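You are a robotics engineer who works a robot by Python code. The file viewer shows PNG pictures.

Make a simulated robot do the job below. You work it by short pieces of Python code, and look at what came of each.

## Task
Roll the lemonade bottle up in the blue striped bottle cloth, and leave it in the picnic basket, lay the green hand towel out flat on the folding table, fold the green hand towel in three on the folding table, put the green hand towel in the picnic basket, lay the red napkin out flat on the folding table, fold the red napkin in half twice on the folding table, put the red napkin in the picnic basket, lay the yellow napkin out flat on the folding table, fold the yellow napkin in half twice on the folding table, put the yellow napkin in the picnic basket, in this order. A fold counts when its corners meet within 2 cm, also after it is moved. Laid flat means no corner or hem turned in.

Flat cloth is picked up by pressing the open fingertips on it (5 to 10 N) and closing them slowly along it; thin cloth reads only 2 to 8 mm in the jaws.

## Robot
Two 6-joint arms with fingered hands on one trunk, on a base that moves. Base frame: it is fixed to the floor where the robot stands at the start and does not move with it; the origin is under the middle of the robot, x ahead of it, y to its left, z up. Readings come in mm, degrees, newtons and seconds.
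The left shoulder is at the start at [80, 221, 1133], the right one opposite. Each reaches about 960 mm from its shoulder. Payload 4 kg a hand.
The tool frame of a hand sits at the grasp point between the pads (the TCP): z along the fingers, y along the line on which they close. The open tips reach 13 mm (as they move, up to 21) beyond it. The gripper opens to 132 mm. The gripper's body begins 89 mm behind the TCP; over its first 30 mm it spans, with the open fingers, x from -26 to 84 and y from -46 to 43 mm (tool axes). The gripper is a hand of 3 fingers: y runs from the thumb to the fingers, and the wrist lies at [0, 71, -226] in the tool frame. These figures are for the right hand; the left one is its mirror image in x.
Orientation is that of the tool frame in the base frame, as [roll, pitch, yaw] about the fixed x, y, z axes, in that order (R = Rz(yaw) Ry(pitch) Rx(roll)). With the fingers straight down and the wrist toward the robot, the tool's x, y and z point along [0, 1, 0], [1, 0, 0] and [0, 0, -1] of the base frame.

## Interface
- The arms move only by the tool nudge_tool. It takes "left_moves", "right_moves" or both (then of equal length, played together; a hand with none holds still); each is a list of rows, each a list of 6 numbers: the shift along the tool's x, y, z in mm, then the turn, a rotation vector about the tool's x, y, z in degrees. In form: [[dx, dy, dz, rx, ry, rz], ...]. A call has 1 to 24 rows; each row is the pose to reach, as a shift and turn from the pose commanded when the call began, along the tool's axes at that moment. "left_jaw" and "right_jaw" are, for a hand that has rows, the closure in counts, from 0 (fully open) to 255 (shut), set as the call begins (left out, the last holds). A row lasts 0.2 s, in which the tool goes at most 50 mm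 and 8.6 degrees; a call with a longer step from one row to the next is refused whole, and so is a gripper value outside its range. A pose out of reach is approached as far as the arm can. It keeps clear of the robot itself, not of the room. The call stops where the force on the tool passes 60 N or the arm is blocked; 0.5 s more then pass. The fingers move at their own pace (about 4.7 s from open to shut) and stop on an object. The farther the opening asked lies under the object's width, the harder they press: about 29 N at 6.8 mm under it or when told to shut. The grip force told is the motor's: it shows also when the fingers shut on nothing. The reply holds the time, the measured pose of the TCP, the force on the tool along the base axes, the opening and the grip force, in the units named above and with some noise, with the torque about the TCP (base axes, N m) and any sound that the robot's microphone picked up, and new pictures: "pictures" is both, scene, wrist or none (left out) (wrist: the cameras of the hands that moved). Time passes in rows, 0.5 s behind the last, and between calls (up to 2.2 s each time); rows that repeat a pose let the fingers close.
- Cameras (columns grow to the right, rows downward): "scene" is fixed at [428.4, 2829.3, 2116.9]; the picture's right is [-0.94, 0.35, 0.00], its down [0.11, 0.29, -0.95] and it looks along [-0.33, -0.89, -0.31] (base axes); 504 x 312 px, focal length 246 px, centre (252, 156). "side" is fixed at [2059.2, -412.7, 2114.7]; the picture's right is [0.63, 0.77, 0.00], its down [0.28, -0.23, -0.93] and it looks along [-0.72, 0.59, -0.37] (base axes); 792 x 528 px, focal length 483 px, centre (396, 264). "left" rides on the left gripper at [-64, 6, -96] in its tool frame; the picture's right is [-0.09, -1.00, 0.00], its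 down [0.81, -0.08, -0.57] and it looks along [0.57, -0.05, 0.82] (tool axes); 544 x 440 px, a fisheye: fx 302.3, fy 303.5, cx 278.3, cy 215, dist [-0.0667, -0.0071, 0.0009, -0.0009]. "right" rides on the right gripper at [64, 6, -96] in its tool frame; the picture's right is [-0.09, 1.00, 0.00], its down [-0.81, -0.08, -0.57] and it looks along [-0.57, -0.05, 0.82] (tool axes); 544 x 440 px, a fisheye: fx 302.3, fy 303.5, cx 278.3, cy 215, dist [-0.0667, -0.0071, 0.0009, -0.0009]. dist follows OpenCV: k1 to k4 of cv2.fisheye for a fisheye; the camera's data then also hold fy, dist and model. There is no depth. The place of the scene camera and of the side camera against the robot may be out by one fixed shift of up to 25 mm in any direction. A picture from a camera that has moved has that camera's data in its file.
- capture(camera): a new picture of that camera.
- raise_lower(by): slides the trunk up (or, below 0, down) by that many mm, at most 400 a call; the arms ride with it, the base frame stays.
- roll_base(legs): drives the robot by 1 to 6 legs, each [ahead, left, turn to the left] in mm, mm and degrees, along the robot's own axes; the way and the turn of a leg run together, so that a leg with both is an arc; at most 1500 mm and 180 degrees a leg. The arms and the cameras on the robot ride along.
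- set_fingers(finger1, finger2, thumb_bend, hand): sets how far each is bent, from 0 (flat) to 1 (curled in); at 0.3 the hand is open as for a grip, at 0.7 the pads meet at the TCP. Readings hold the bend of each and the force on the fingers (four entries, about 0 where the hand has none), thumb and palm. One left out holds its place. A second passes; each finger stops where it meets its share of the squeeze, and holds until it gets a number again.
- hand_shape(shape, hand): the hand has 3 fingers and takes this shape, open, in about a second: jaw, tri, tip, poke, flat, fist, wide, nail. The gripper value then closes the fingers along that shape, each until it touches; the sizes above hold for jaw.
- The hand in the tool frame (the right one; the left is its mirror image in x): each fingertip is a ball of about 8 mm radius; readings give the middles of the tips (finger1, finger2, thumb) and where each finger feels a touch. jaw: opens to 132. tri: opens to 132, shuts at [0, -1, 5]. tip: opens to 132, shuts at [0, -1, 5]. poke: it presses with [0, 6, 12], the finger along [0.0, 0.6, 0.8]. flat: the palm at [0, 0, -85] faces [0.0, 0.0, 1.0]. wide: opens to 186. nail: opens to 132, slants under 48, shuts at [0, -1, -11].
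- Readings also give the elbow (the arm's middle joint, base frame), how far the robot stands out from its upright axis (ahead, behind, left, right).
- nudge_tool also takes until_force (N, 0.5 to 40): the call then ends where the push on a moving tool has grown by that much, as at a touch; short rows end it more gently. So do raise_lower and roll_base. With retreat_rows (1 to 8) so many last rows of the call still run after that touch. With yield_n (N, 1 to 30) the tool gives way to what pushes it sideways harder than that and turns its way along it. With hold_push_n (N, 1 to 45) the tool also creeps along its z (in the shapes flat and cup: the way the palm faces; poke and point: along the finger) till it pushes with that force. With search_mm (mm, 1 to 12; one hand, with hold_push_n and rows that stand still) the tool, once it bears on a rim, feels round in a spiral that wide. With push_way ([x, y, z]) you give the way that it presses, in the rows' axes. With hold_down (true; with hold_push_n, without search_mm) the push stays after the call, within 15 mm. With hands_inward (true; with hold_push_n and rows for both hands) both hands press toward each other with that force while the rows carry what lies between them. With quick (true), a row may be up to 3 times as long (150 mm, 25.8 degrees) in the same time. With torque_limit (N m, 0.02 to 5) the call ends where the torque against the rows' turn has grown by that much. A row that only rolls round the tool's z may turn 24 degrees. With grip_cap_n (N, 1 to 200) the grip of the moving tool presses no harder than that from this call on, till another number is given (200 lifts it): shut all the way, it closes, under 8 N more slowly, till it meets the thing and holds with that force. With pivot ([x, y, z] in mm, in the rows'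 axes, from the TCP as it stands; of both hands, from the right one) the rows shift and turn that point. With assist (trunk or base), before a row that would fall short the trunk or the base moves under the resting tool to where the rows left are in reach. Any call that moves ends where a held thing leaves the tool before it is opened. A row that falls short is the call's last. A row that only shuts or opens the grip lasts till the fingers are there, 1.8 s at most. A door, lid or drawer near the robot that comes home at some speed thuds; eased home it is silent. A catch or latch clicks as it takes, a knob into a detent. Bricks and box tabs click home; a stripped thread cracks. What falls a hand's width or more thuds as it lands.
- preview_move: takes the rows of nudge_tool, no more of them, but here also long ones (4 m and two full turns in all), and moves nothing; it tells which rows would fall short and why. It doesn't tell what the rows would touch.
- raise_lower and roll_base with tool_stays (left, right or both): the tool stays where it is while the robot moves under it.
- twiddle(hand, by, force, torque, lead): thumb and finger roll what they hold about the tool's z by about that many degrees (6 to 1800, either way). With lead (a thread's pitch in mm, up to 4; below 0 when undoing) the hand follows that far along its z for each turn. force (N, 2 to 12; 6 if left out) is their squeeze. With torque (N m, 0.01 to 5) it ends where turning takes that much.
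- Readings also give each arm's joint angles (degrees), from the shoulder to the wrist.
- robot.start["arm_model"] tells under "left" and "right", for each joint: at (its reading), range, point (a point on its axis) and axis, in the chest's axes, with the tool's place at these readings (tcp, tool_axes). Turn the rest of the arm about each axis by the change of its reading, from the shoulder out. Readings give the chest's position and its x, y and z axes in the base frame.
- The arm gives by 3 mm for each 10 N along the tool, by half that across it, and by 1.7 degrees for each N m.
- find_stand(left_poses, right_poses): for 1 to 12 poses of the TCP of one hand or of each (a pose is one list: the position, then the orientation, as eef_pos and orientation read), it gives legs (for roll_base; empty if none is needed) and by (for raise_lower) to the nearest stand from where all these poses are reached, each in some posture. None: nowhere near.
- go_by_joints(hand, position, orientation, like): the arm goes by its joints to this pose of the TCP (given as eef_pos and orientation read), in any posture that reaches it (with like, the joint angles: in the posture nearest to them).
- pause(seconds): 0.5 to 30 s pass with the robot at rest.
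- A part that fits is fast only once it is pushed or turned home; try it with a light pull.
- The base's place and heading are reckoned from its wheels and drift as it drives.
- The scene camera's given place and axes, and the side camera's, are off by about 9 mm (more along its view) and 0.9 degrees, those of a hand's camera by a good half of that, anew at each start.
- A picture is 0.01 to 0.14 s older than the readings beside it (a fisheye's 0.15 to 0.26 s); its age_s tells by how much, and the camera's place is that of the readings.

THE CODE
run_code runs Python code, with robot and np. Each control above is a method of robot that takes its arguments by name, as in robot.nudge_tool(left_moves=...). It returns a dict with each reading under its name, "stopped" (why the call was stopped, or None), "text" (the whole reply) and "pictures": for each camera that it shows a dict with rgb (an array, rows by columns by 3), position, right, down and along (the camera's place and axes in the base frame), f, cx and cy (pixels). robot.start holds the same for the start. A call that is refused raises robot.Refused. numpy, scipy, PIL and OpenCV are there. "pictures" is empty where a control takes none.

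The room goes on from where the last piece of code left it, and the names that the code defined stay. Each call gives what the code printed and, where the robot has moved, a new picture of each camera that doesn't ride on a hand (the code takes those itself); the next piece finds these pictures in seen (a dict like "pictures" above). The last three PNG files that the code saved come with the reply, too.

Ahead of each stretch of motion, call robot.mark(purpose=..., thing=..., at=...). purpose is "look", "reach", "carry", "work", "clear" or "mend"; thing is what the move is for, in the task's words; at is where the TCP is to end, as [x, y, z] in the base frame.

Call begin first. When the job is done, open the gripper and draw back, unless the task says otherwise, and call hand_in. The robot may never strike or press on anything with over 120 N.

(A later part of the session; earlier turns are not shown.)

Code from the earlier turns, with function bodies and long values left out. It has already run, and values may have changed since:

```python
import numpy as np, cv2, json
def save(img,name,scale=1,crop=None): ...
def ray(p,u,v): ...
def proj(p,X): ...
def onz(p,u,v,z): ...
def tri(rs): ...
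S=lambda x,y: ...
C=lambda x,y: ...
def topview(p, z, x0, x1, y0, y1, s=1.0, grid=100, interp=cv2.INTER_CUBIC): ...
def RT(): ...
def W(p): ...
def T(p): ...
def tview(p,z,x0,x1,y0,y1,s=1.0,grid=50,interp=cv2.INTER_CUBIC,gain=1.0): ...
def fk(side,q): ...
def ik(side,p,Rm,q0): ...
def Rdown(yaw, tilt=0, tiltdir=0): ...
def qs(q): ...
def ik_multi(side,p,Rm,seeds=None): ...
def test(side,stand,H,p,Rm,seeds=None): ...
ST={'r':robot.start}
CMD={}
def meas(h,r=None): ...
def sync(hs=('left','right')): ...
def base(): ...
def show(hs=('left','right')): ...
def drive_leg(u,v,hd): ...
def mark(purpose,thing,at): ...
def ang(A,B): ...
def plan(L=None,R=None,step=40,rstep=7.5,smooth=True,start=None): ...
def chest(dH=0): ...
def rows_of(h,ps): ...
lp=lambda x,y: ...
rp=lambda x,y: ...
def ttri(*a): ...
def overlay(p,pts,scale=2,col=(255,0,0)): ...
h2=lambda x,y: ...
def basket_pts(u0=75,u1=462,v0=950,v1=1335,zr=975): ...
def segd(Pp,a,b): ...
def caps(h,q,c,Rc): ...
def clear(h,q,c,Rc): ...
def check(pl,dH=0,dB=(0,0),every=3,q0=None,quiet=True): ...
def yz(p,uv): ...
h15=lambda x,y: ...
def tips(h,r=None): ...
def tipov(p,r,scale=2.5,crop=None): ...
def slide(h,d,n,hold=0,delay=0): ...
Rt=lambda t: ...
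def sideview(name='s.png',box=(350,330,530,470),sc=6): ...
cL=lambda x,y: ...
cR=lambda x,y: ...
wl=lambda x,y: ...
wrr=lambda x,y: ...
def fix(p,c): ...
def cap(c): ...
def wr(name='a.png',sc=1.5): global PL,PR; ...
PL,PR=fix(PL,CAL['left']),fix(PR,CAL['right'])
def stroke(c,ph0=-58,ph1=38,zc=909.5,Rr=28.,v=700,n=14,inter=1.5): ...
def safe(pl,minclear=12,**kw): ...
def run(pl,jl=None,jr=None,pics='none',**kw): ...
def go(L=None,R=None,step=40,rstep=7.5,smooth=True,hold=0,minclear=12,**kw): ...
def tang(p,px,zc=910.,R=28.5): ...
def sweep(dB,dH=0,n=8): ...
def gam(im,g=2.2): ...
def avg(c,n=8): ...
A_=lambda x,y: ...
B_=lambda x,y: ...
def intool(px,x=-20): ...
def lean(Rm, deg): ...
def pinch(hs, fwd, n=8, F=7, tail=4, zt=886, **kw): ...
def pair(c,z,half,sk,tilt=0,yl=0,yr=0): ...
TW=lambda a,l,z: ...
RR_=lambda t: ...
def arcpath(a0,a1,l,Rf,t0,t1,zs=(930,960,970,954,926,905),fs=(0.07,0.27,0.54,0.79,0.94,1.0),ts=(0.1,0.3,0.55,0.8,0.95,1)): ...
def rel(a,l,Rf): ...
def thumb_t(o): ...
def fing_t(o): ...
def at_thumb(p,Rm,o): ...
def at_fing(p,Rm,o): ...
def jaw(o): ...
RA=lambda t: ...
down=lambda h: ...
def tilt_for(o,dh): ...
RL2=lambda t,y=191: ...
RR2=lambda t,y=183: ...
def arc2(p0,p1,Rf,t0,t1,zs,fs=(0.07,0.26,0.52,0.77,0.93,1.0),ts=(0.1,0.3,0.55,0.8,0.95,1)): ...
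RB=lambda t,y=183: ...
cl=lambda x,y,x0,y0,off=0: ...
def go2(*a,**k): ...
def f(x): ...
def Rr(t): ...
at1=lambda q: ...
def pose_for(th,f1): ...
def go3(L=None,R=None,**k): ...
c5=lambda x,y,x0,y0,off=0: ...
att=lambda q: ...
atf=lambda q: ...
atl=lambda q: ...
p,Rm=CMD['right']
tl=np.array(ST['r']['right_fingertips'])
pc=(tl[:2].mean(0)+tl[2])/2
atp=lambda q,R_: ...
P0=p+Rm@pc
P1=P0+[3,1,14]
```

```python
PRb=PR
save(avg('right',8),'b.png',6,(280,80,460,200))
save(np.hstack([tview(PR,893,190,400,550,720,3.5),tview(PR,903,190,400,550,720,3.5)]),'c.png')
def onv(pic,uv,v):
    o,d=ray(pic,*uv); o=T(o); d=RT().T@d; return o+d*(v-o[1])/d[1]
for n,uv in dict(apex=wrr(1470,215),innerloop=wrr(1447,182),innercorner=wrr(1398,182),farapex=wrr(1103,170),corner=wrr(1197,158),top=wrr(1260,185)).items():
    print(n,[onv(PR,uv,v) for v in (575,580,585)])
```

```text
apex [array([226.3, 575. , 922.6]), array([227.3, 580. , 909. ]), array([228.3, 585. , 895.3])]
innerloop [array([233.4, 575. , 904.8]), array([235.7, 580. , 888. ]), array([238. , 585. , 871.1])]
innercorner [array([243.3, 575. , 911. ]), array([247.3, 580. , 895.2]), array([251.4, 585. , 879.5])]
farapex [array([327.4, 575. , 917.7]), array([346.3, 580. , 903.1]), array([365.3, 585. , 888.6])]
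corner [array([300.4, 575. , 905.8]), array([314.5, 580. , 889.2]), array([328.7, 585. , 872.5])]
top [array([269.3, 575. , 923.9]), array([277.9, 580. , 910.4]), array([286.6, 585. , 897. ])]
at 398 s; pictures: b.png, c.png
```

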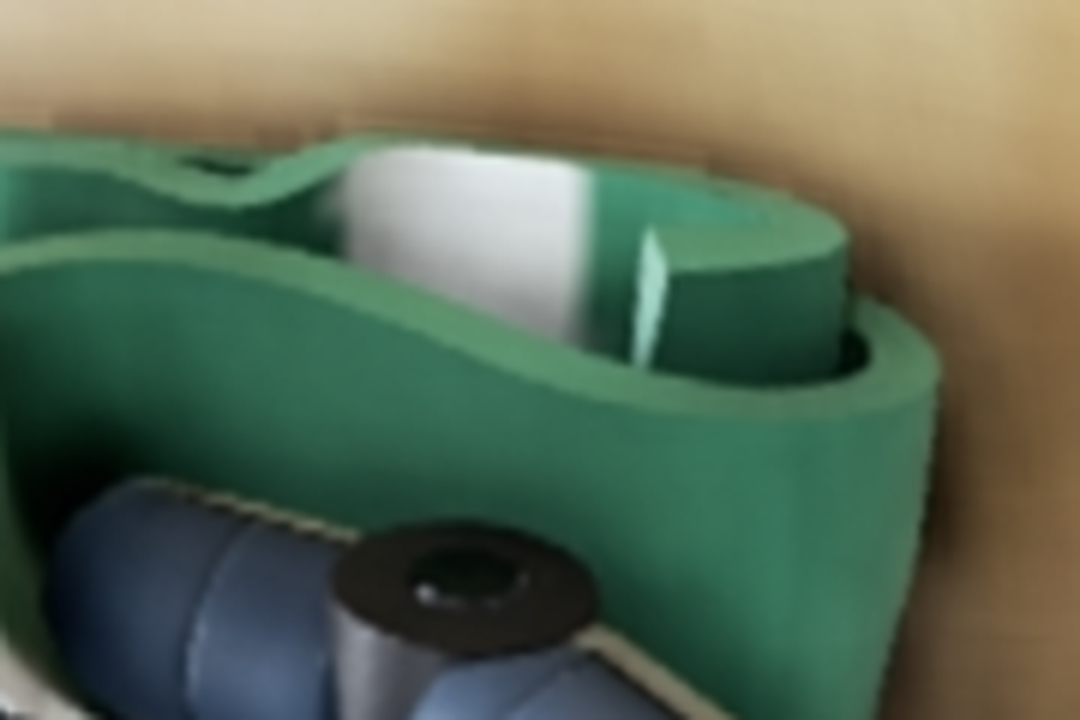

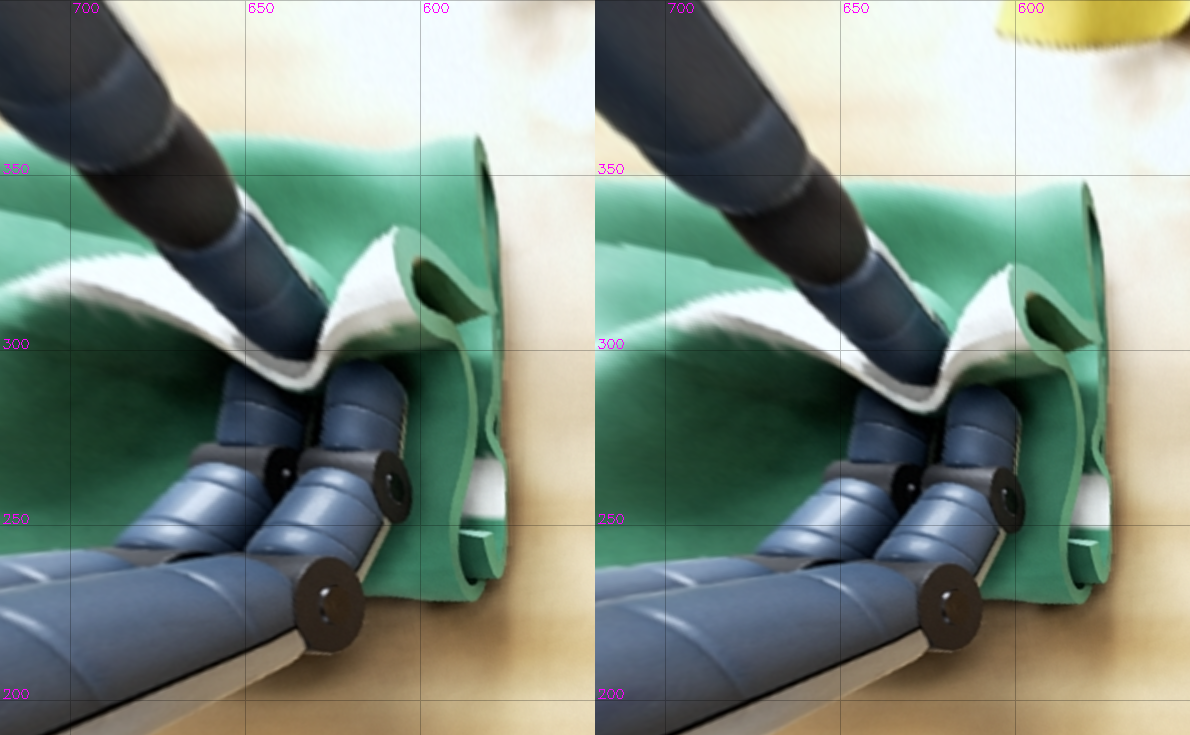

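```python
P2=P1+[0,0,-12]; P3=P2+[-14,3,9]
mark('mend','green hand towel',P3)
go3(R=[atp(P2+[-5,1,6],RB(32,178)),atp(P3,RB(28,178))],step=4,rstep=5,minclear=-14); show(['right']); print(tips('right'))
save(avg('right',8),'b.png',4,(120,50,480,260))
PR=cap('right')
save(np.hstack([tview(PR,893,190,400,550,720,3.5),tview(PR,903,190,400,550,720,3.5)]),'c.png')
```

```text
right rows 5 worst 0.0@1 maxjump 2 end [-14, -17, 118, -26, -36, -153] clear 92 hand/table
  arm-arm 153 cam/hand
right p [270.6 616.2 930.2] z [0.46, -0.01, -0.89] yaw 178 F [ 0.9 -1.4 -1.5] open 4.8 grip 0.1 ff [0.0, 0.1, 0.0, 0.0, 0.0, 0.0] q [-14, -17, 118, -25, -36, -154]
  >> ["right joints allow a turn about the tool's z of: [120.0, -10.0]", 'stops so far: 1']
[[260.7 605.5 920.3]
 [262.4 628.6 920.5]
 [274.  615.9 930.3]]
at 399 s; pictures: scene, side, b.png, c.png
```

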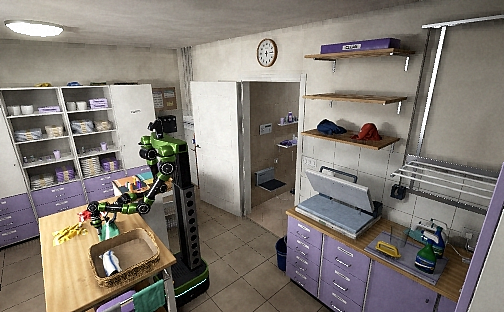

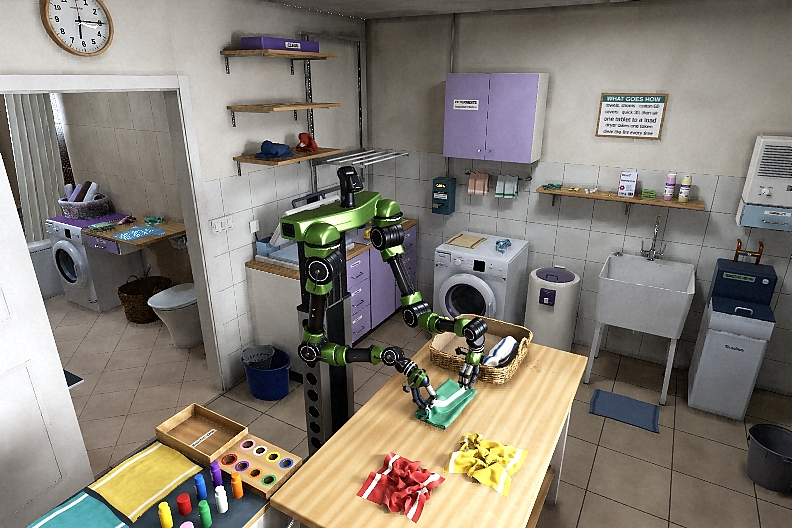

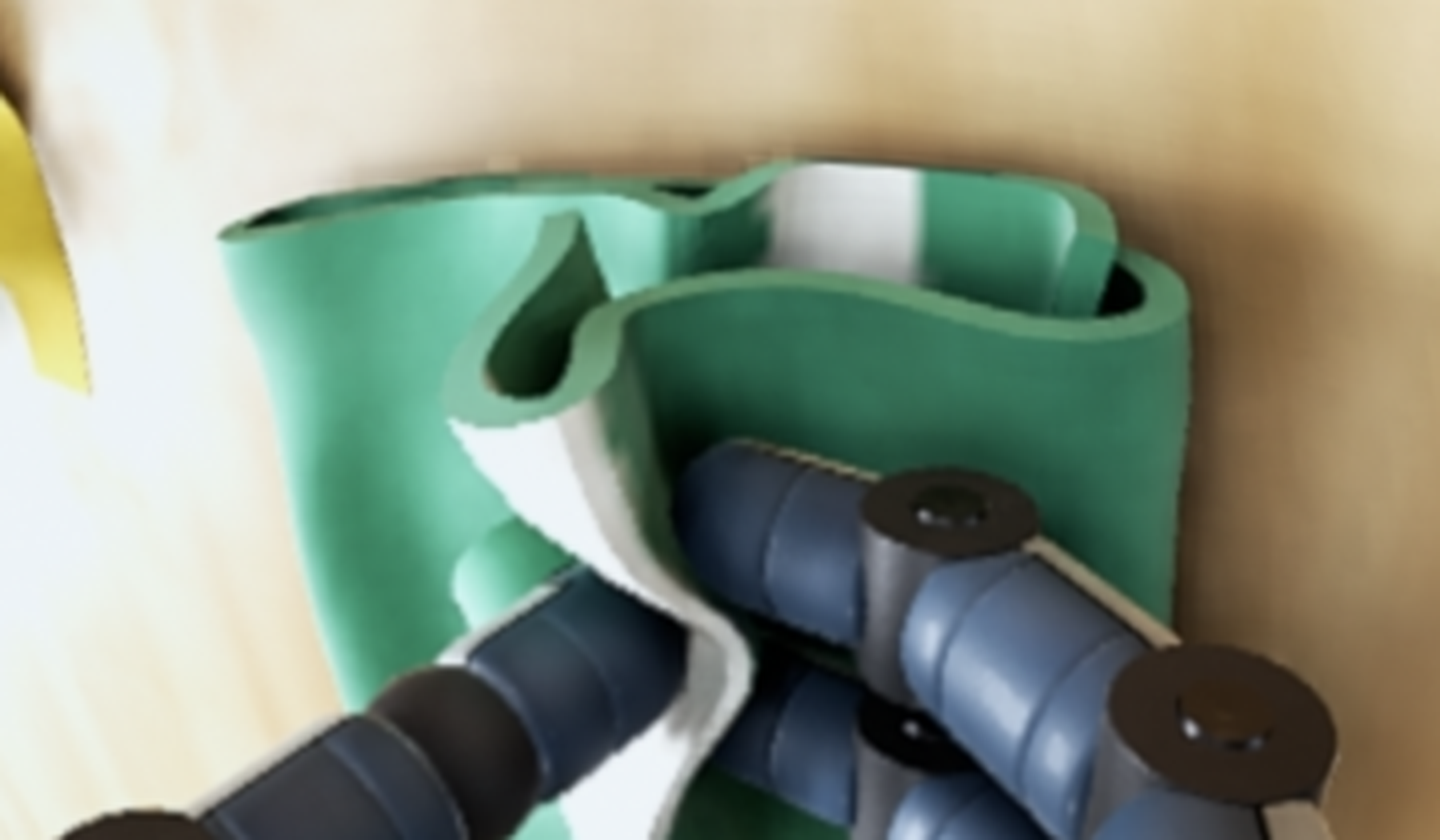

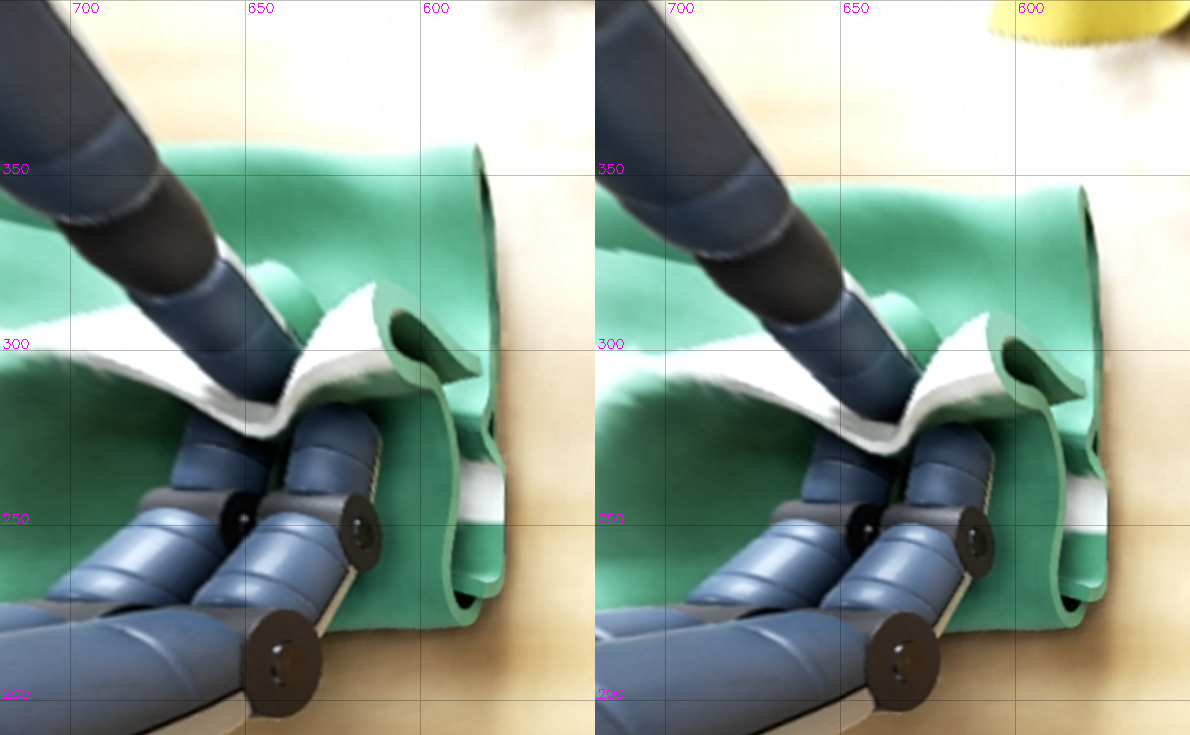

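```python
tl=np.array(ST['r']['right_fingertips']); fm=tl[:2].mean(0)
atf2=lambda q,R_:(np.array(q,float)-R_@fm,R_)
print(CMD['right'][0]+CMD['right'][1]@fm)
mark('mend','green hand towel',[278,616,912])
go3(R=[atf2((259,617,910),RB(28,178)),atf2((264,617,908.5),RB(28,178)),atf2((270,617,908),RB(28,178))],step=4,rstep=5,minclear=-14); show(['right']); print(tips('right'))
save(avg('right',8),'b.png',4,(120,50,480,260))
PR=cap('right')
save(np.hstack([tview(PR,893,190,400,550,720,3.5),tview(PR,903,190,400,550,720,3.5)]),'c.png')
```

```text
[261.2 617.4 921.8]
right rows 6 worst 0.0@1 maxjump 2 end [-13, -16, 114, -26, -34, -152] clear 89 hand/table
  arm-arm 153 cam/hand
right p [278.7 615.7 916.9] z [0.46, -0.01, -0.89] yaw 178 F [ 0.  -1.4 -1.4] open 4.8 grip 0.1 ff [0.1, 0.0, 0.1, 0.0, 0.1, 0.1] q [-13, -16, 115, -25, -34, -153]
  >> ["right joints allow a turn about the tool's z of: [130.0, -10.0]", 'stops so far: 1']
[[268.8 605.  907. ]
 [270.5 628.1 907.2]
 [282.2 615.4 917. ]]
at 401 s; pictures: scene, side, b.png, c.png
```

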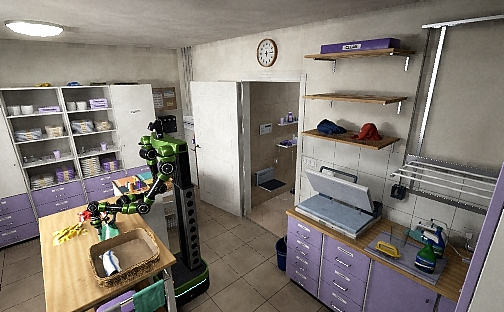

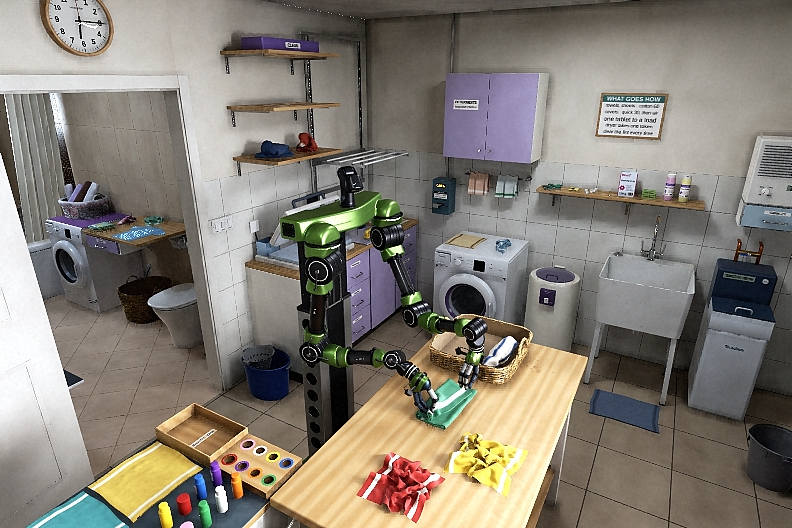

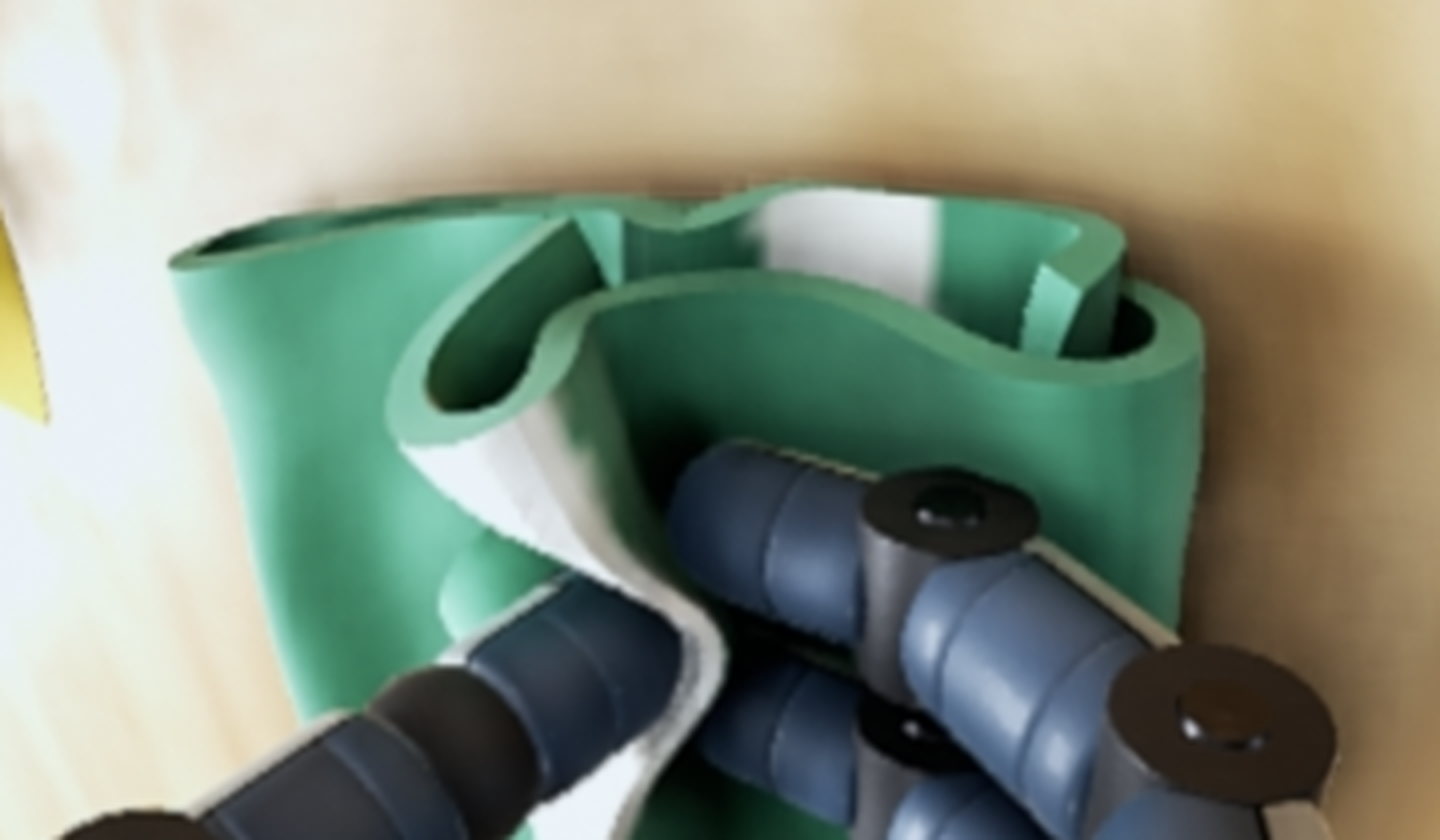

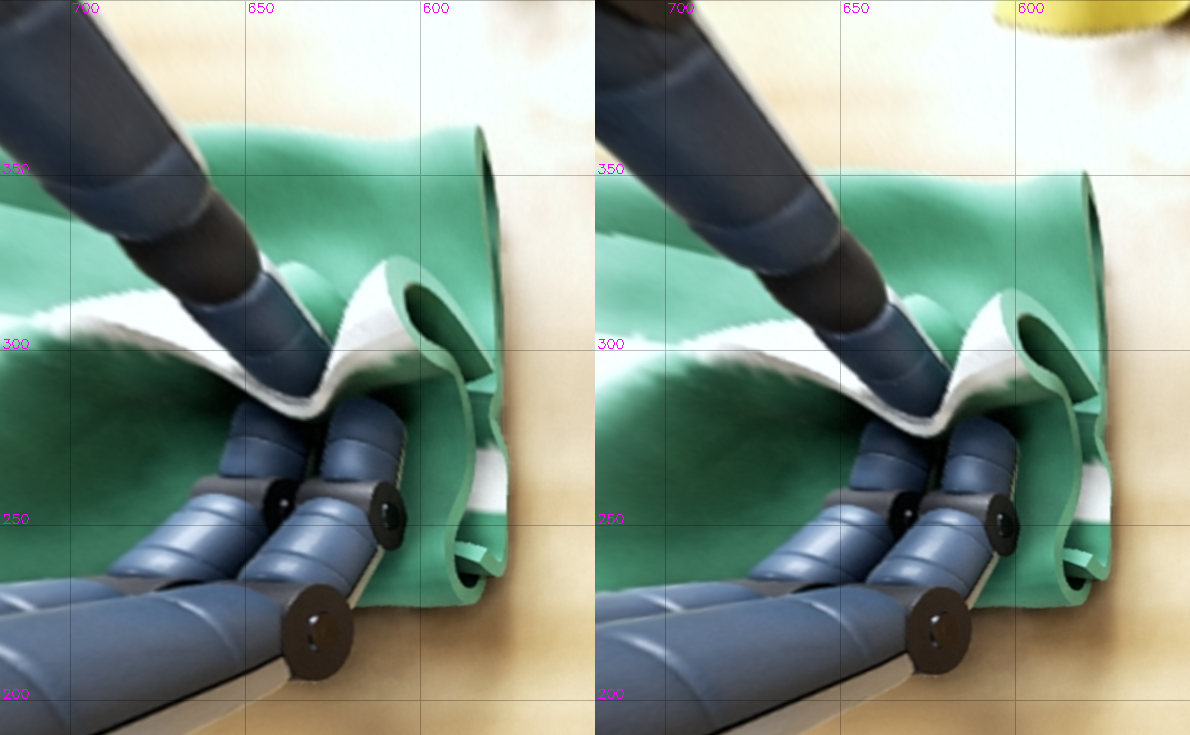

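```python
mark('mend','green hand towel',[282,616,905])
go3(R=[atf2((269.5,617,900),RB(22,178)),atf2((269.5,617,896.5),RB(12,178)),atf2((269.5,617,896.5),RB(3,178))],step=4,rstep=5,minclear=-14); show(['right']); print(tips('right'))
save(avg('right',8),'b.png',4,(120,50,480,260))
ST['r']=robot.set_fingers(finger1=0.68,finger2=0.68,thumb_bend=0.62,hand='right'); show(['right']); print(tips('right'))
save(avg('right',8),'a.png',4,(120,50,480,260))
wr('w.png')
```

```text
right rows 7 worst 0.0@6 maxjump 5 end [-9, -2, 108, -9, -64, -167] clear 86 hand/table
  arm-arm 124 fore/fore
right p [283.  616.3 902.9] z [0.05, 0.0, -1.0] yaw 178 F [ 1.7 -0.3  4.4] open 4.6 grip 0.1 ff [0.0, 0.1, 0.0, 0.0, 0.0, 0.0] q [-10, -2, 108, -9, -64, -168]
  >> ["right joints allow a turn about the tool's z of: [90.0, 0.0]", 'stops so far: 1']
[[269.8 605.7 897.9]
 [271.5 628.6 897.5]
 [284.  616.9 902.7]]
right p [281.2 616.4 902.6] z [0.05, 0.0, -1.0] yaw 178 F [-1.8 -0.3  5.4] open 18.2 grip 0.0 ff [0.0, 0.1, 0.0, 0.0, 0.1, 0.0] q [-10, -2, 108, -9, -64, -168]
  >> ['stops so far: 1']
[[269.8 604.6 896.9]
 [270.9 628.6 896.8]
 [301.7 615.5 899.3]]
at 404 s; pictures: scene, side, b.png, a.png, w.png
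```

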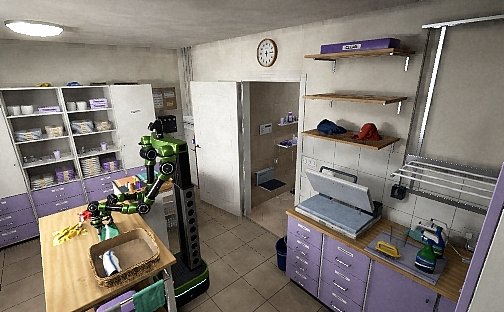

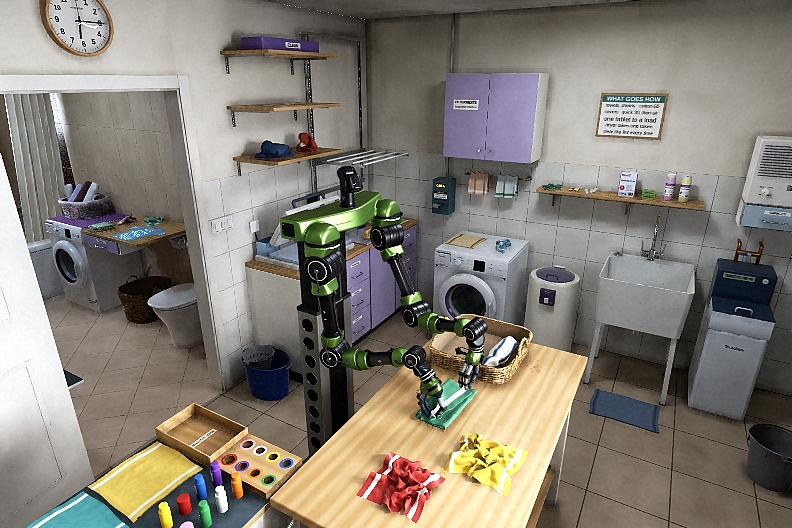

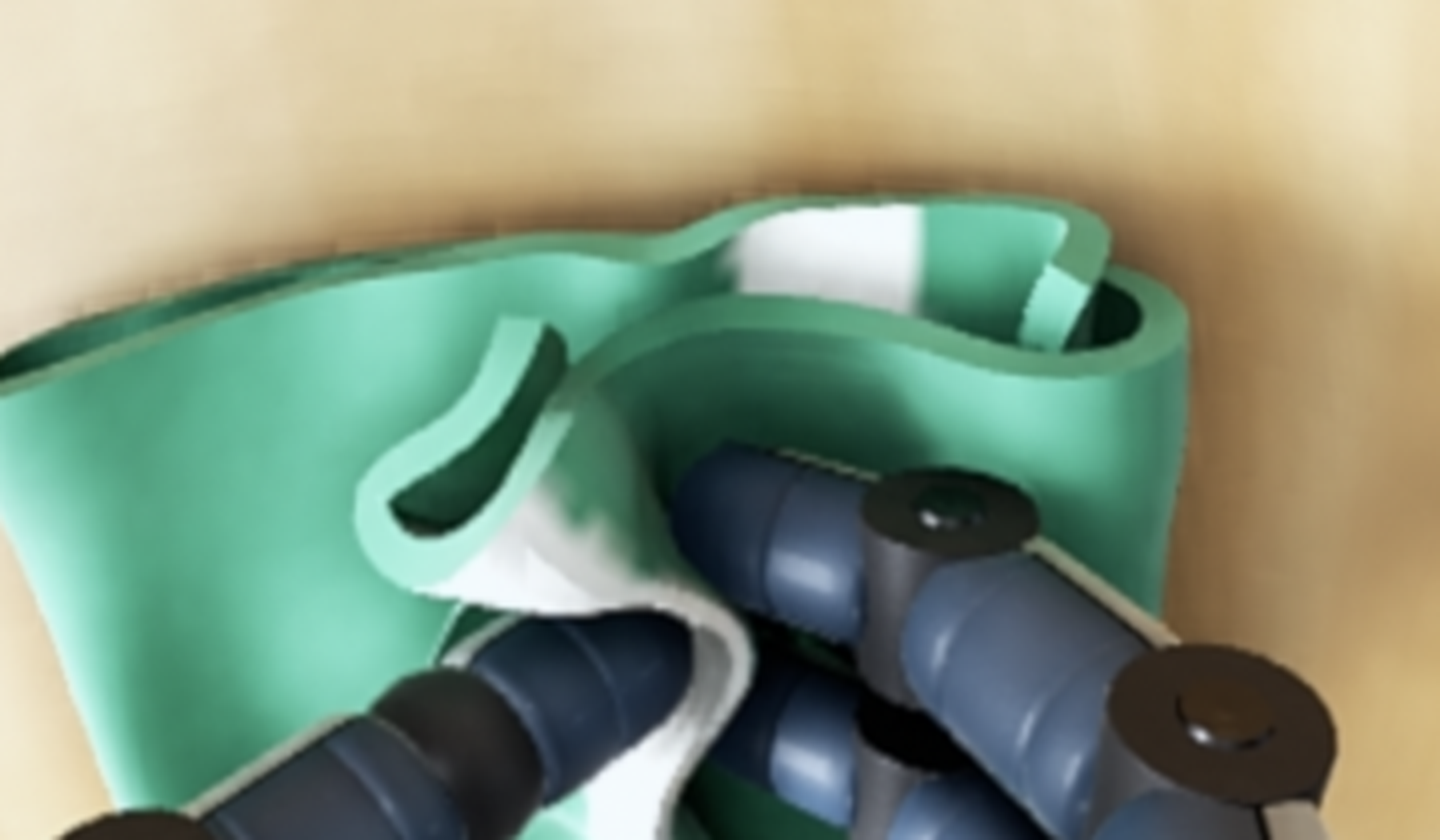

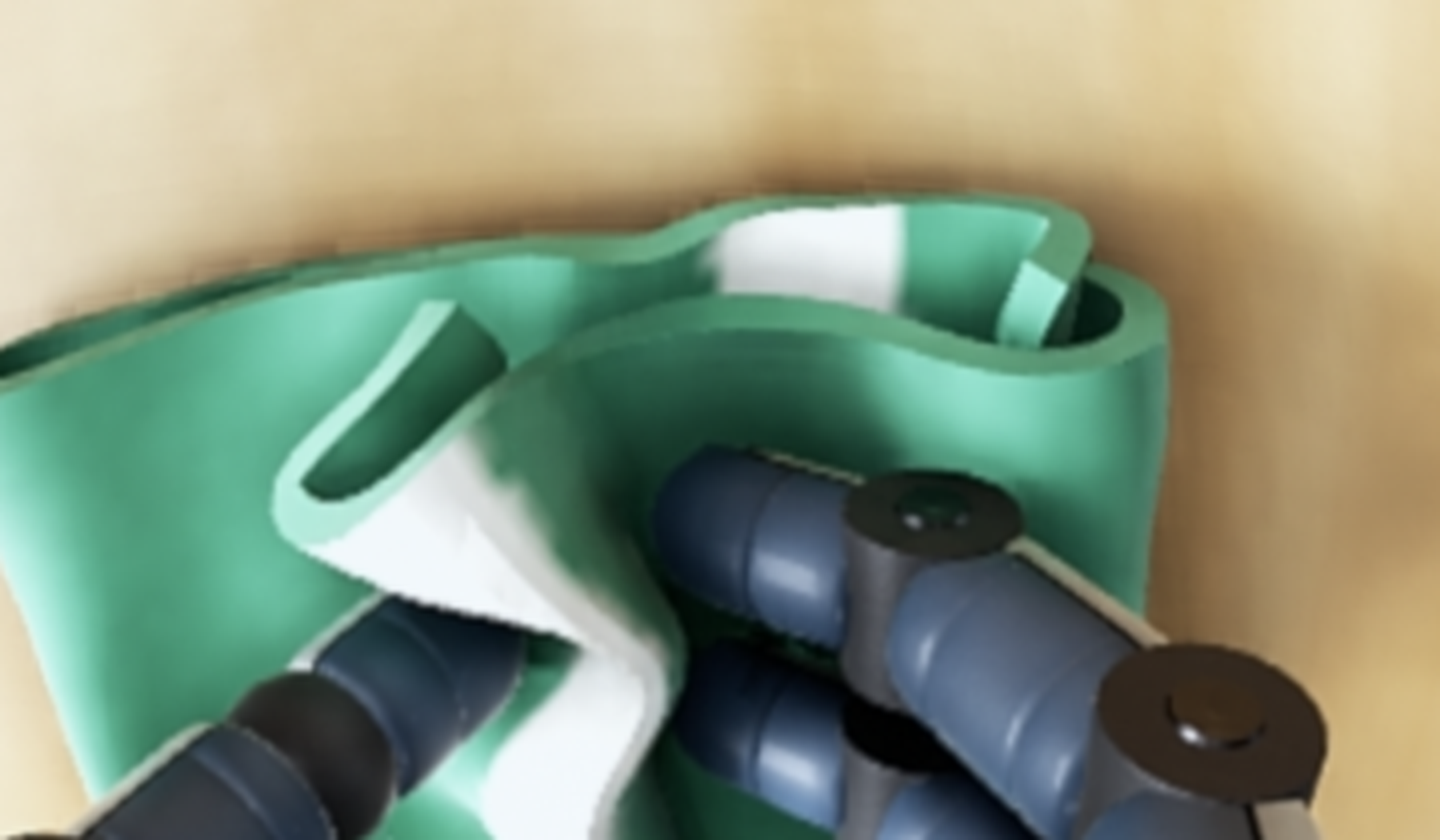

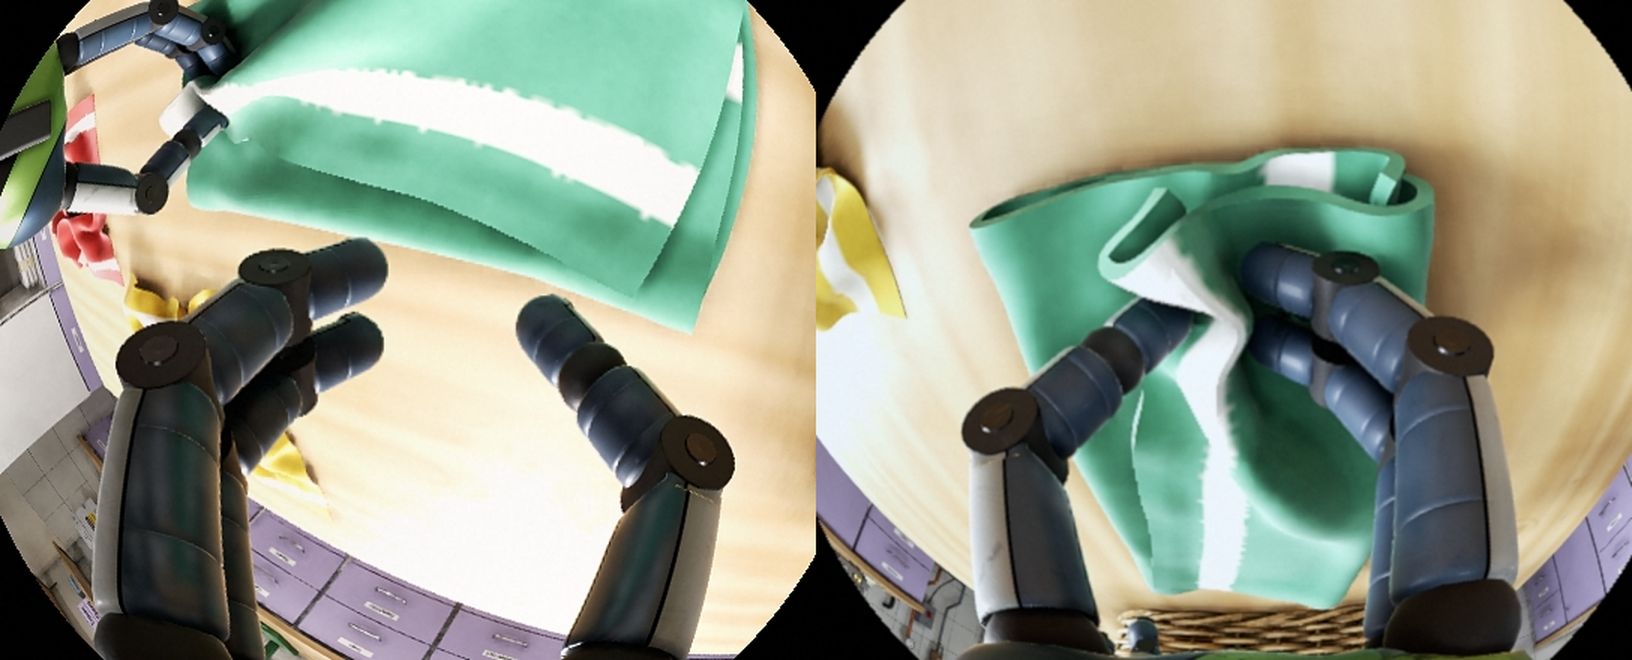

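```python
ST['r']=robot.set_fingers(finger1=0.68,finger2=0.68,thumb_bend=0.44,hand='right'); show(['right']); print(tips('right'))
save(avg('right',8),'a.png',4,(60,50,460,280))
wr('w.png')
save(tview(PR,893,190,400,550,720,3.5),'c.png')
```

```text
right p [281.3 616.3 902.4] z [0.05, 0.0, -1.0] yaw 178 F [-1.3 -0.1  4.6] open 48.2 grip 0.0 ff [0.1, 0.1, 0.0, 0.0, 0.0, 0.0] q [-10, -2, 108, -9, -64, -168]
  >> ['stops so far: 1']
[[269.9 604.6 896.8]
 [271.  628.6 896.6]
 [332.4 615.3 900.7]]
at 405 s; pictures: scene, side, a.png, w.png, c.png
```

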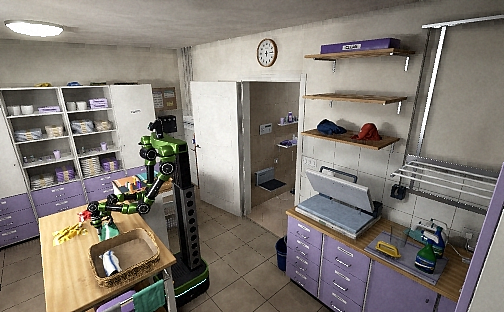

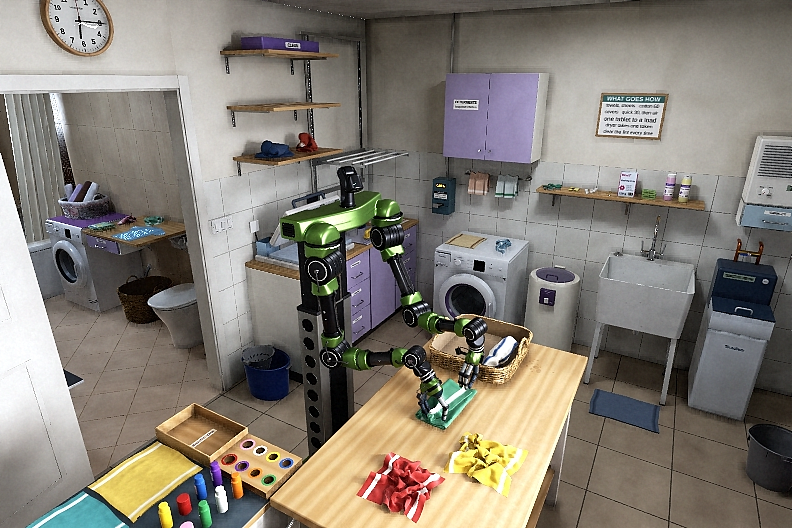

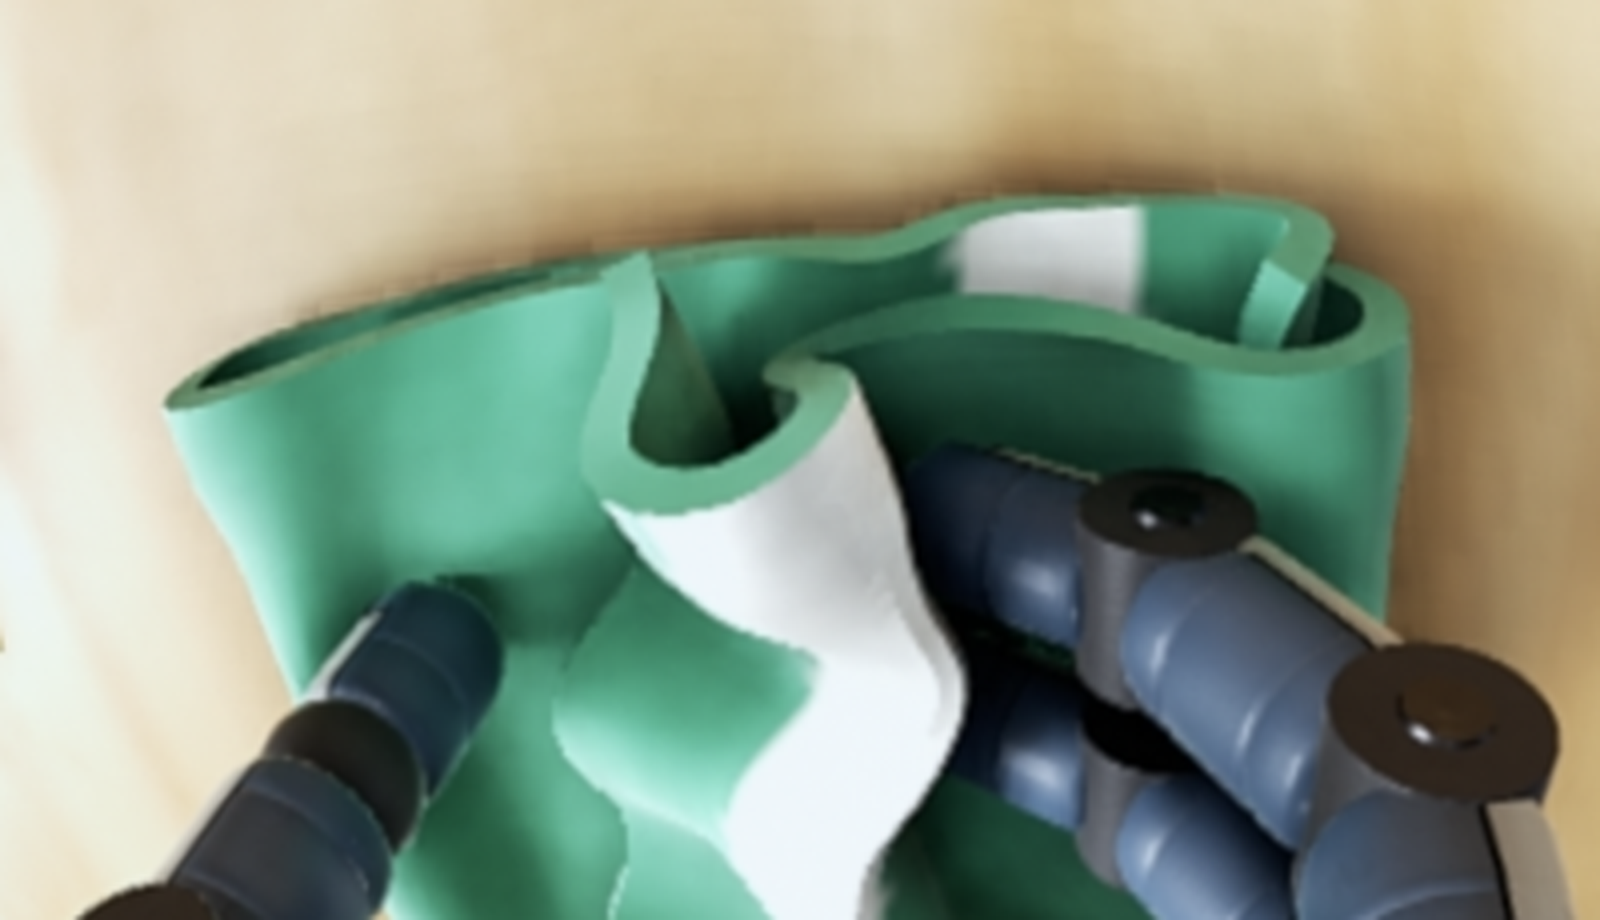

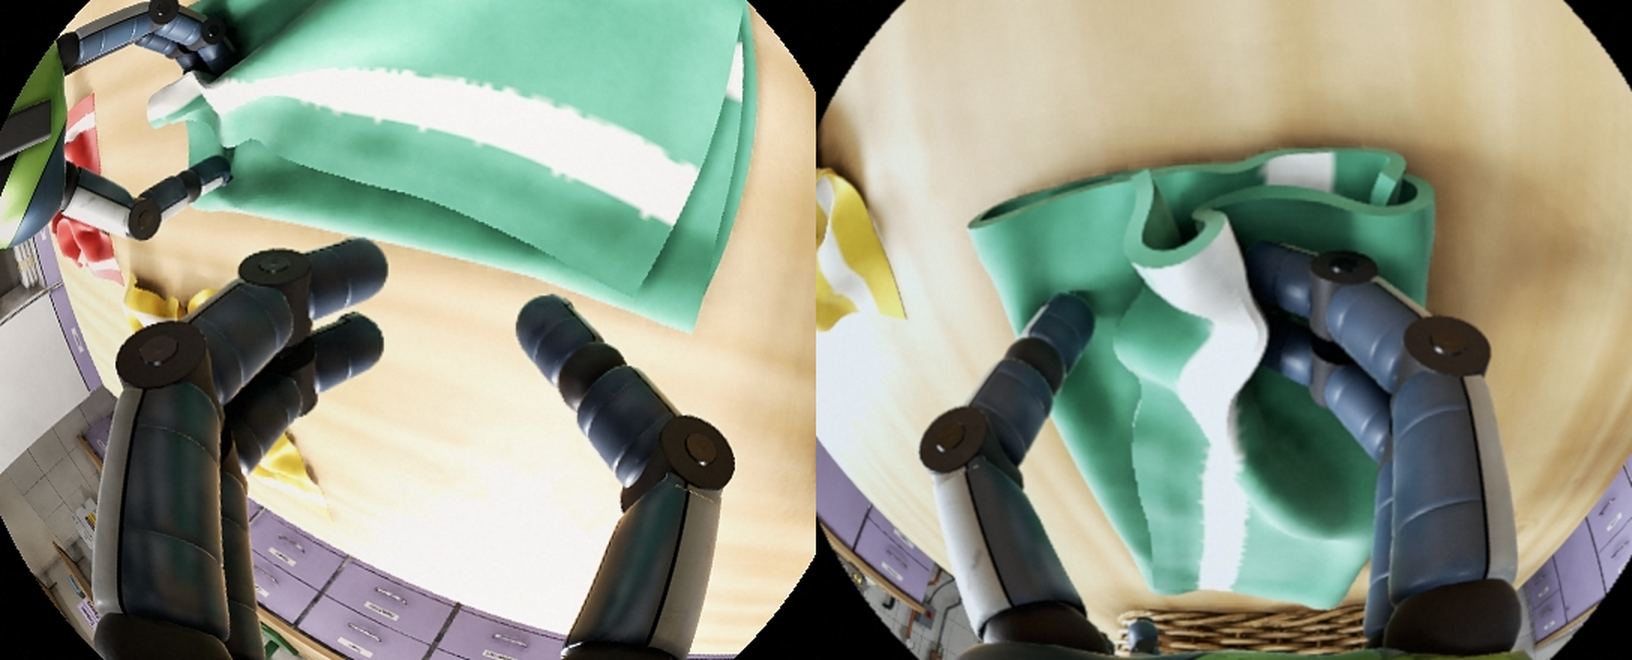

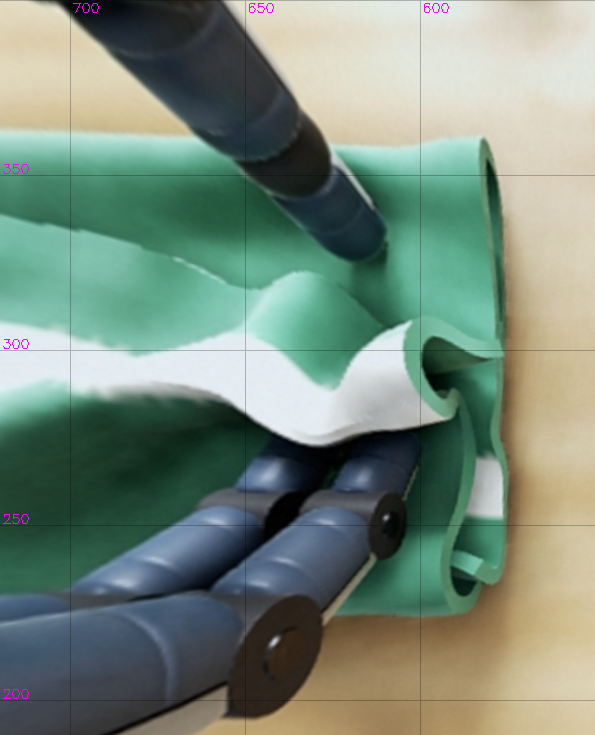

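```python
tl=np.array(ST['r']['right_fingertips']); fm=tl[:2].mean(0); print(tl)
CMD['right']=atf2((270,616.6,896),RB(3,178)) if False else CMD['right']
q0=CMD['right'][0]+CMD['right'][1]@fm; print(q0)
mark('mend','green hand towel',[281,616,902])
go3(R=[atf2(q0+[-1,0,1],RB(30,178))],step=8,rstep=7,minclear=-14)
ST['r']=robot.set_fingers(finger1=0.68,finger2=0.68,thumb_bend=0.63,hand='right'); print(tips('right'))
save(avg('right',8),'b.png',4,(60,50,460,280))
go3(R=[atf2(q0,RB(10,178)),atf2(q0,RB(-3,178))],step=8,rstep=6,minclear=-14); show(['right']); print(tips('right'))
save(avg('right',8),'a.png',4,(60,50,460,280))
save(avg('left',8),'c.png',8,(70,30,210,140))
```

```text
[[ 12.1  11.3   5.1]
 [-11.9  11.    5.3]
 [ -0.6 -50.9   4.1]]
[271.  616.2 895.8]
right rows 4 worst 0.0@0 maxjump 10 end [-14, -17, 112, -31, -30, -147] clear 76 hand/table
  arm-arm 132 fore/fore
STOPPED stopped in row 4 (right hand): the held thing left the tool; the commanded pose is now the measured one
left p [350.3 770.4 963.2] z [-0.07, -0.47, -0.88] yaw -98 F [-0.7  0.6 -0.2] open 37.9 grip 0.0 ff [0.0, 0.0, 0.0, 0.0, 0.0, 0.0] q [-20, 29, 79, -12, -109, -82]
right p [278.  616.2 906.4] z [0.39, -0.02, -0.92] yaw 178 F [ 0.2 -1.1  1.4] open 47.9 grip 0.1 ff [0.1, 0.0, 0.0, 0.1, 0.1, 0.0] q [-13, -14, 113, -21, -40, -156]
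  >> ["right joints allow a turn about the tool's z of: [120.0, 0.0]", 'stops so far: 1', 'stopped in row 4 (right hand): the held thing left the tool; the commanded pose is now the measured one']
right rows 2 worst 0.0@0 maxjump 6 end [-14, -17, 112, -31, -30, -147] clear 76 hand/table
  arm-arm 154 cam/hand
[[270.8 603.8 898. ]
 [270.2 628.3 897.1]
 [298.1 615.6 913.5]]
right rows 6 worst 0.0@5 maxjump 9 end [-9, 2, 105, -7, -70, -169] clear 80 hand/table
  arm-arm 116 fore/fore
right p [283.8 615.9 903. ] z [-0.04, 0.0, -1.0] yaw 178 F [ 1.8 -0.6  6.5] open 17.0 grip 0.0 ff [0.0, 0.0, 0.0, 0.1, 0.0, 0.0] q [-9, 2, 106, -7, -70, -169]
  >> ["right joints allow a turn about the tool's z of: [90.0, 0.0]", 'stops so far: 1']
[[274.2 604.7 898.7]
 [273.6 628.4 899.7]
 [304.  615.1 897.9]]
at 410 s; pictures: scene, side, b.png, a.png, c.png
```

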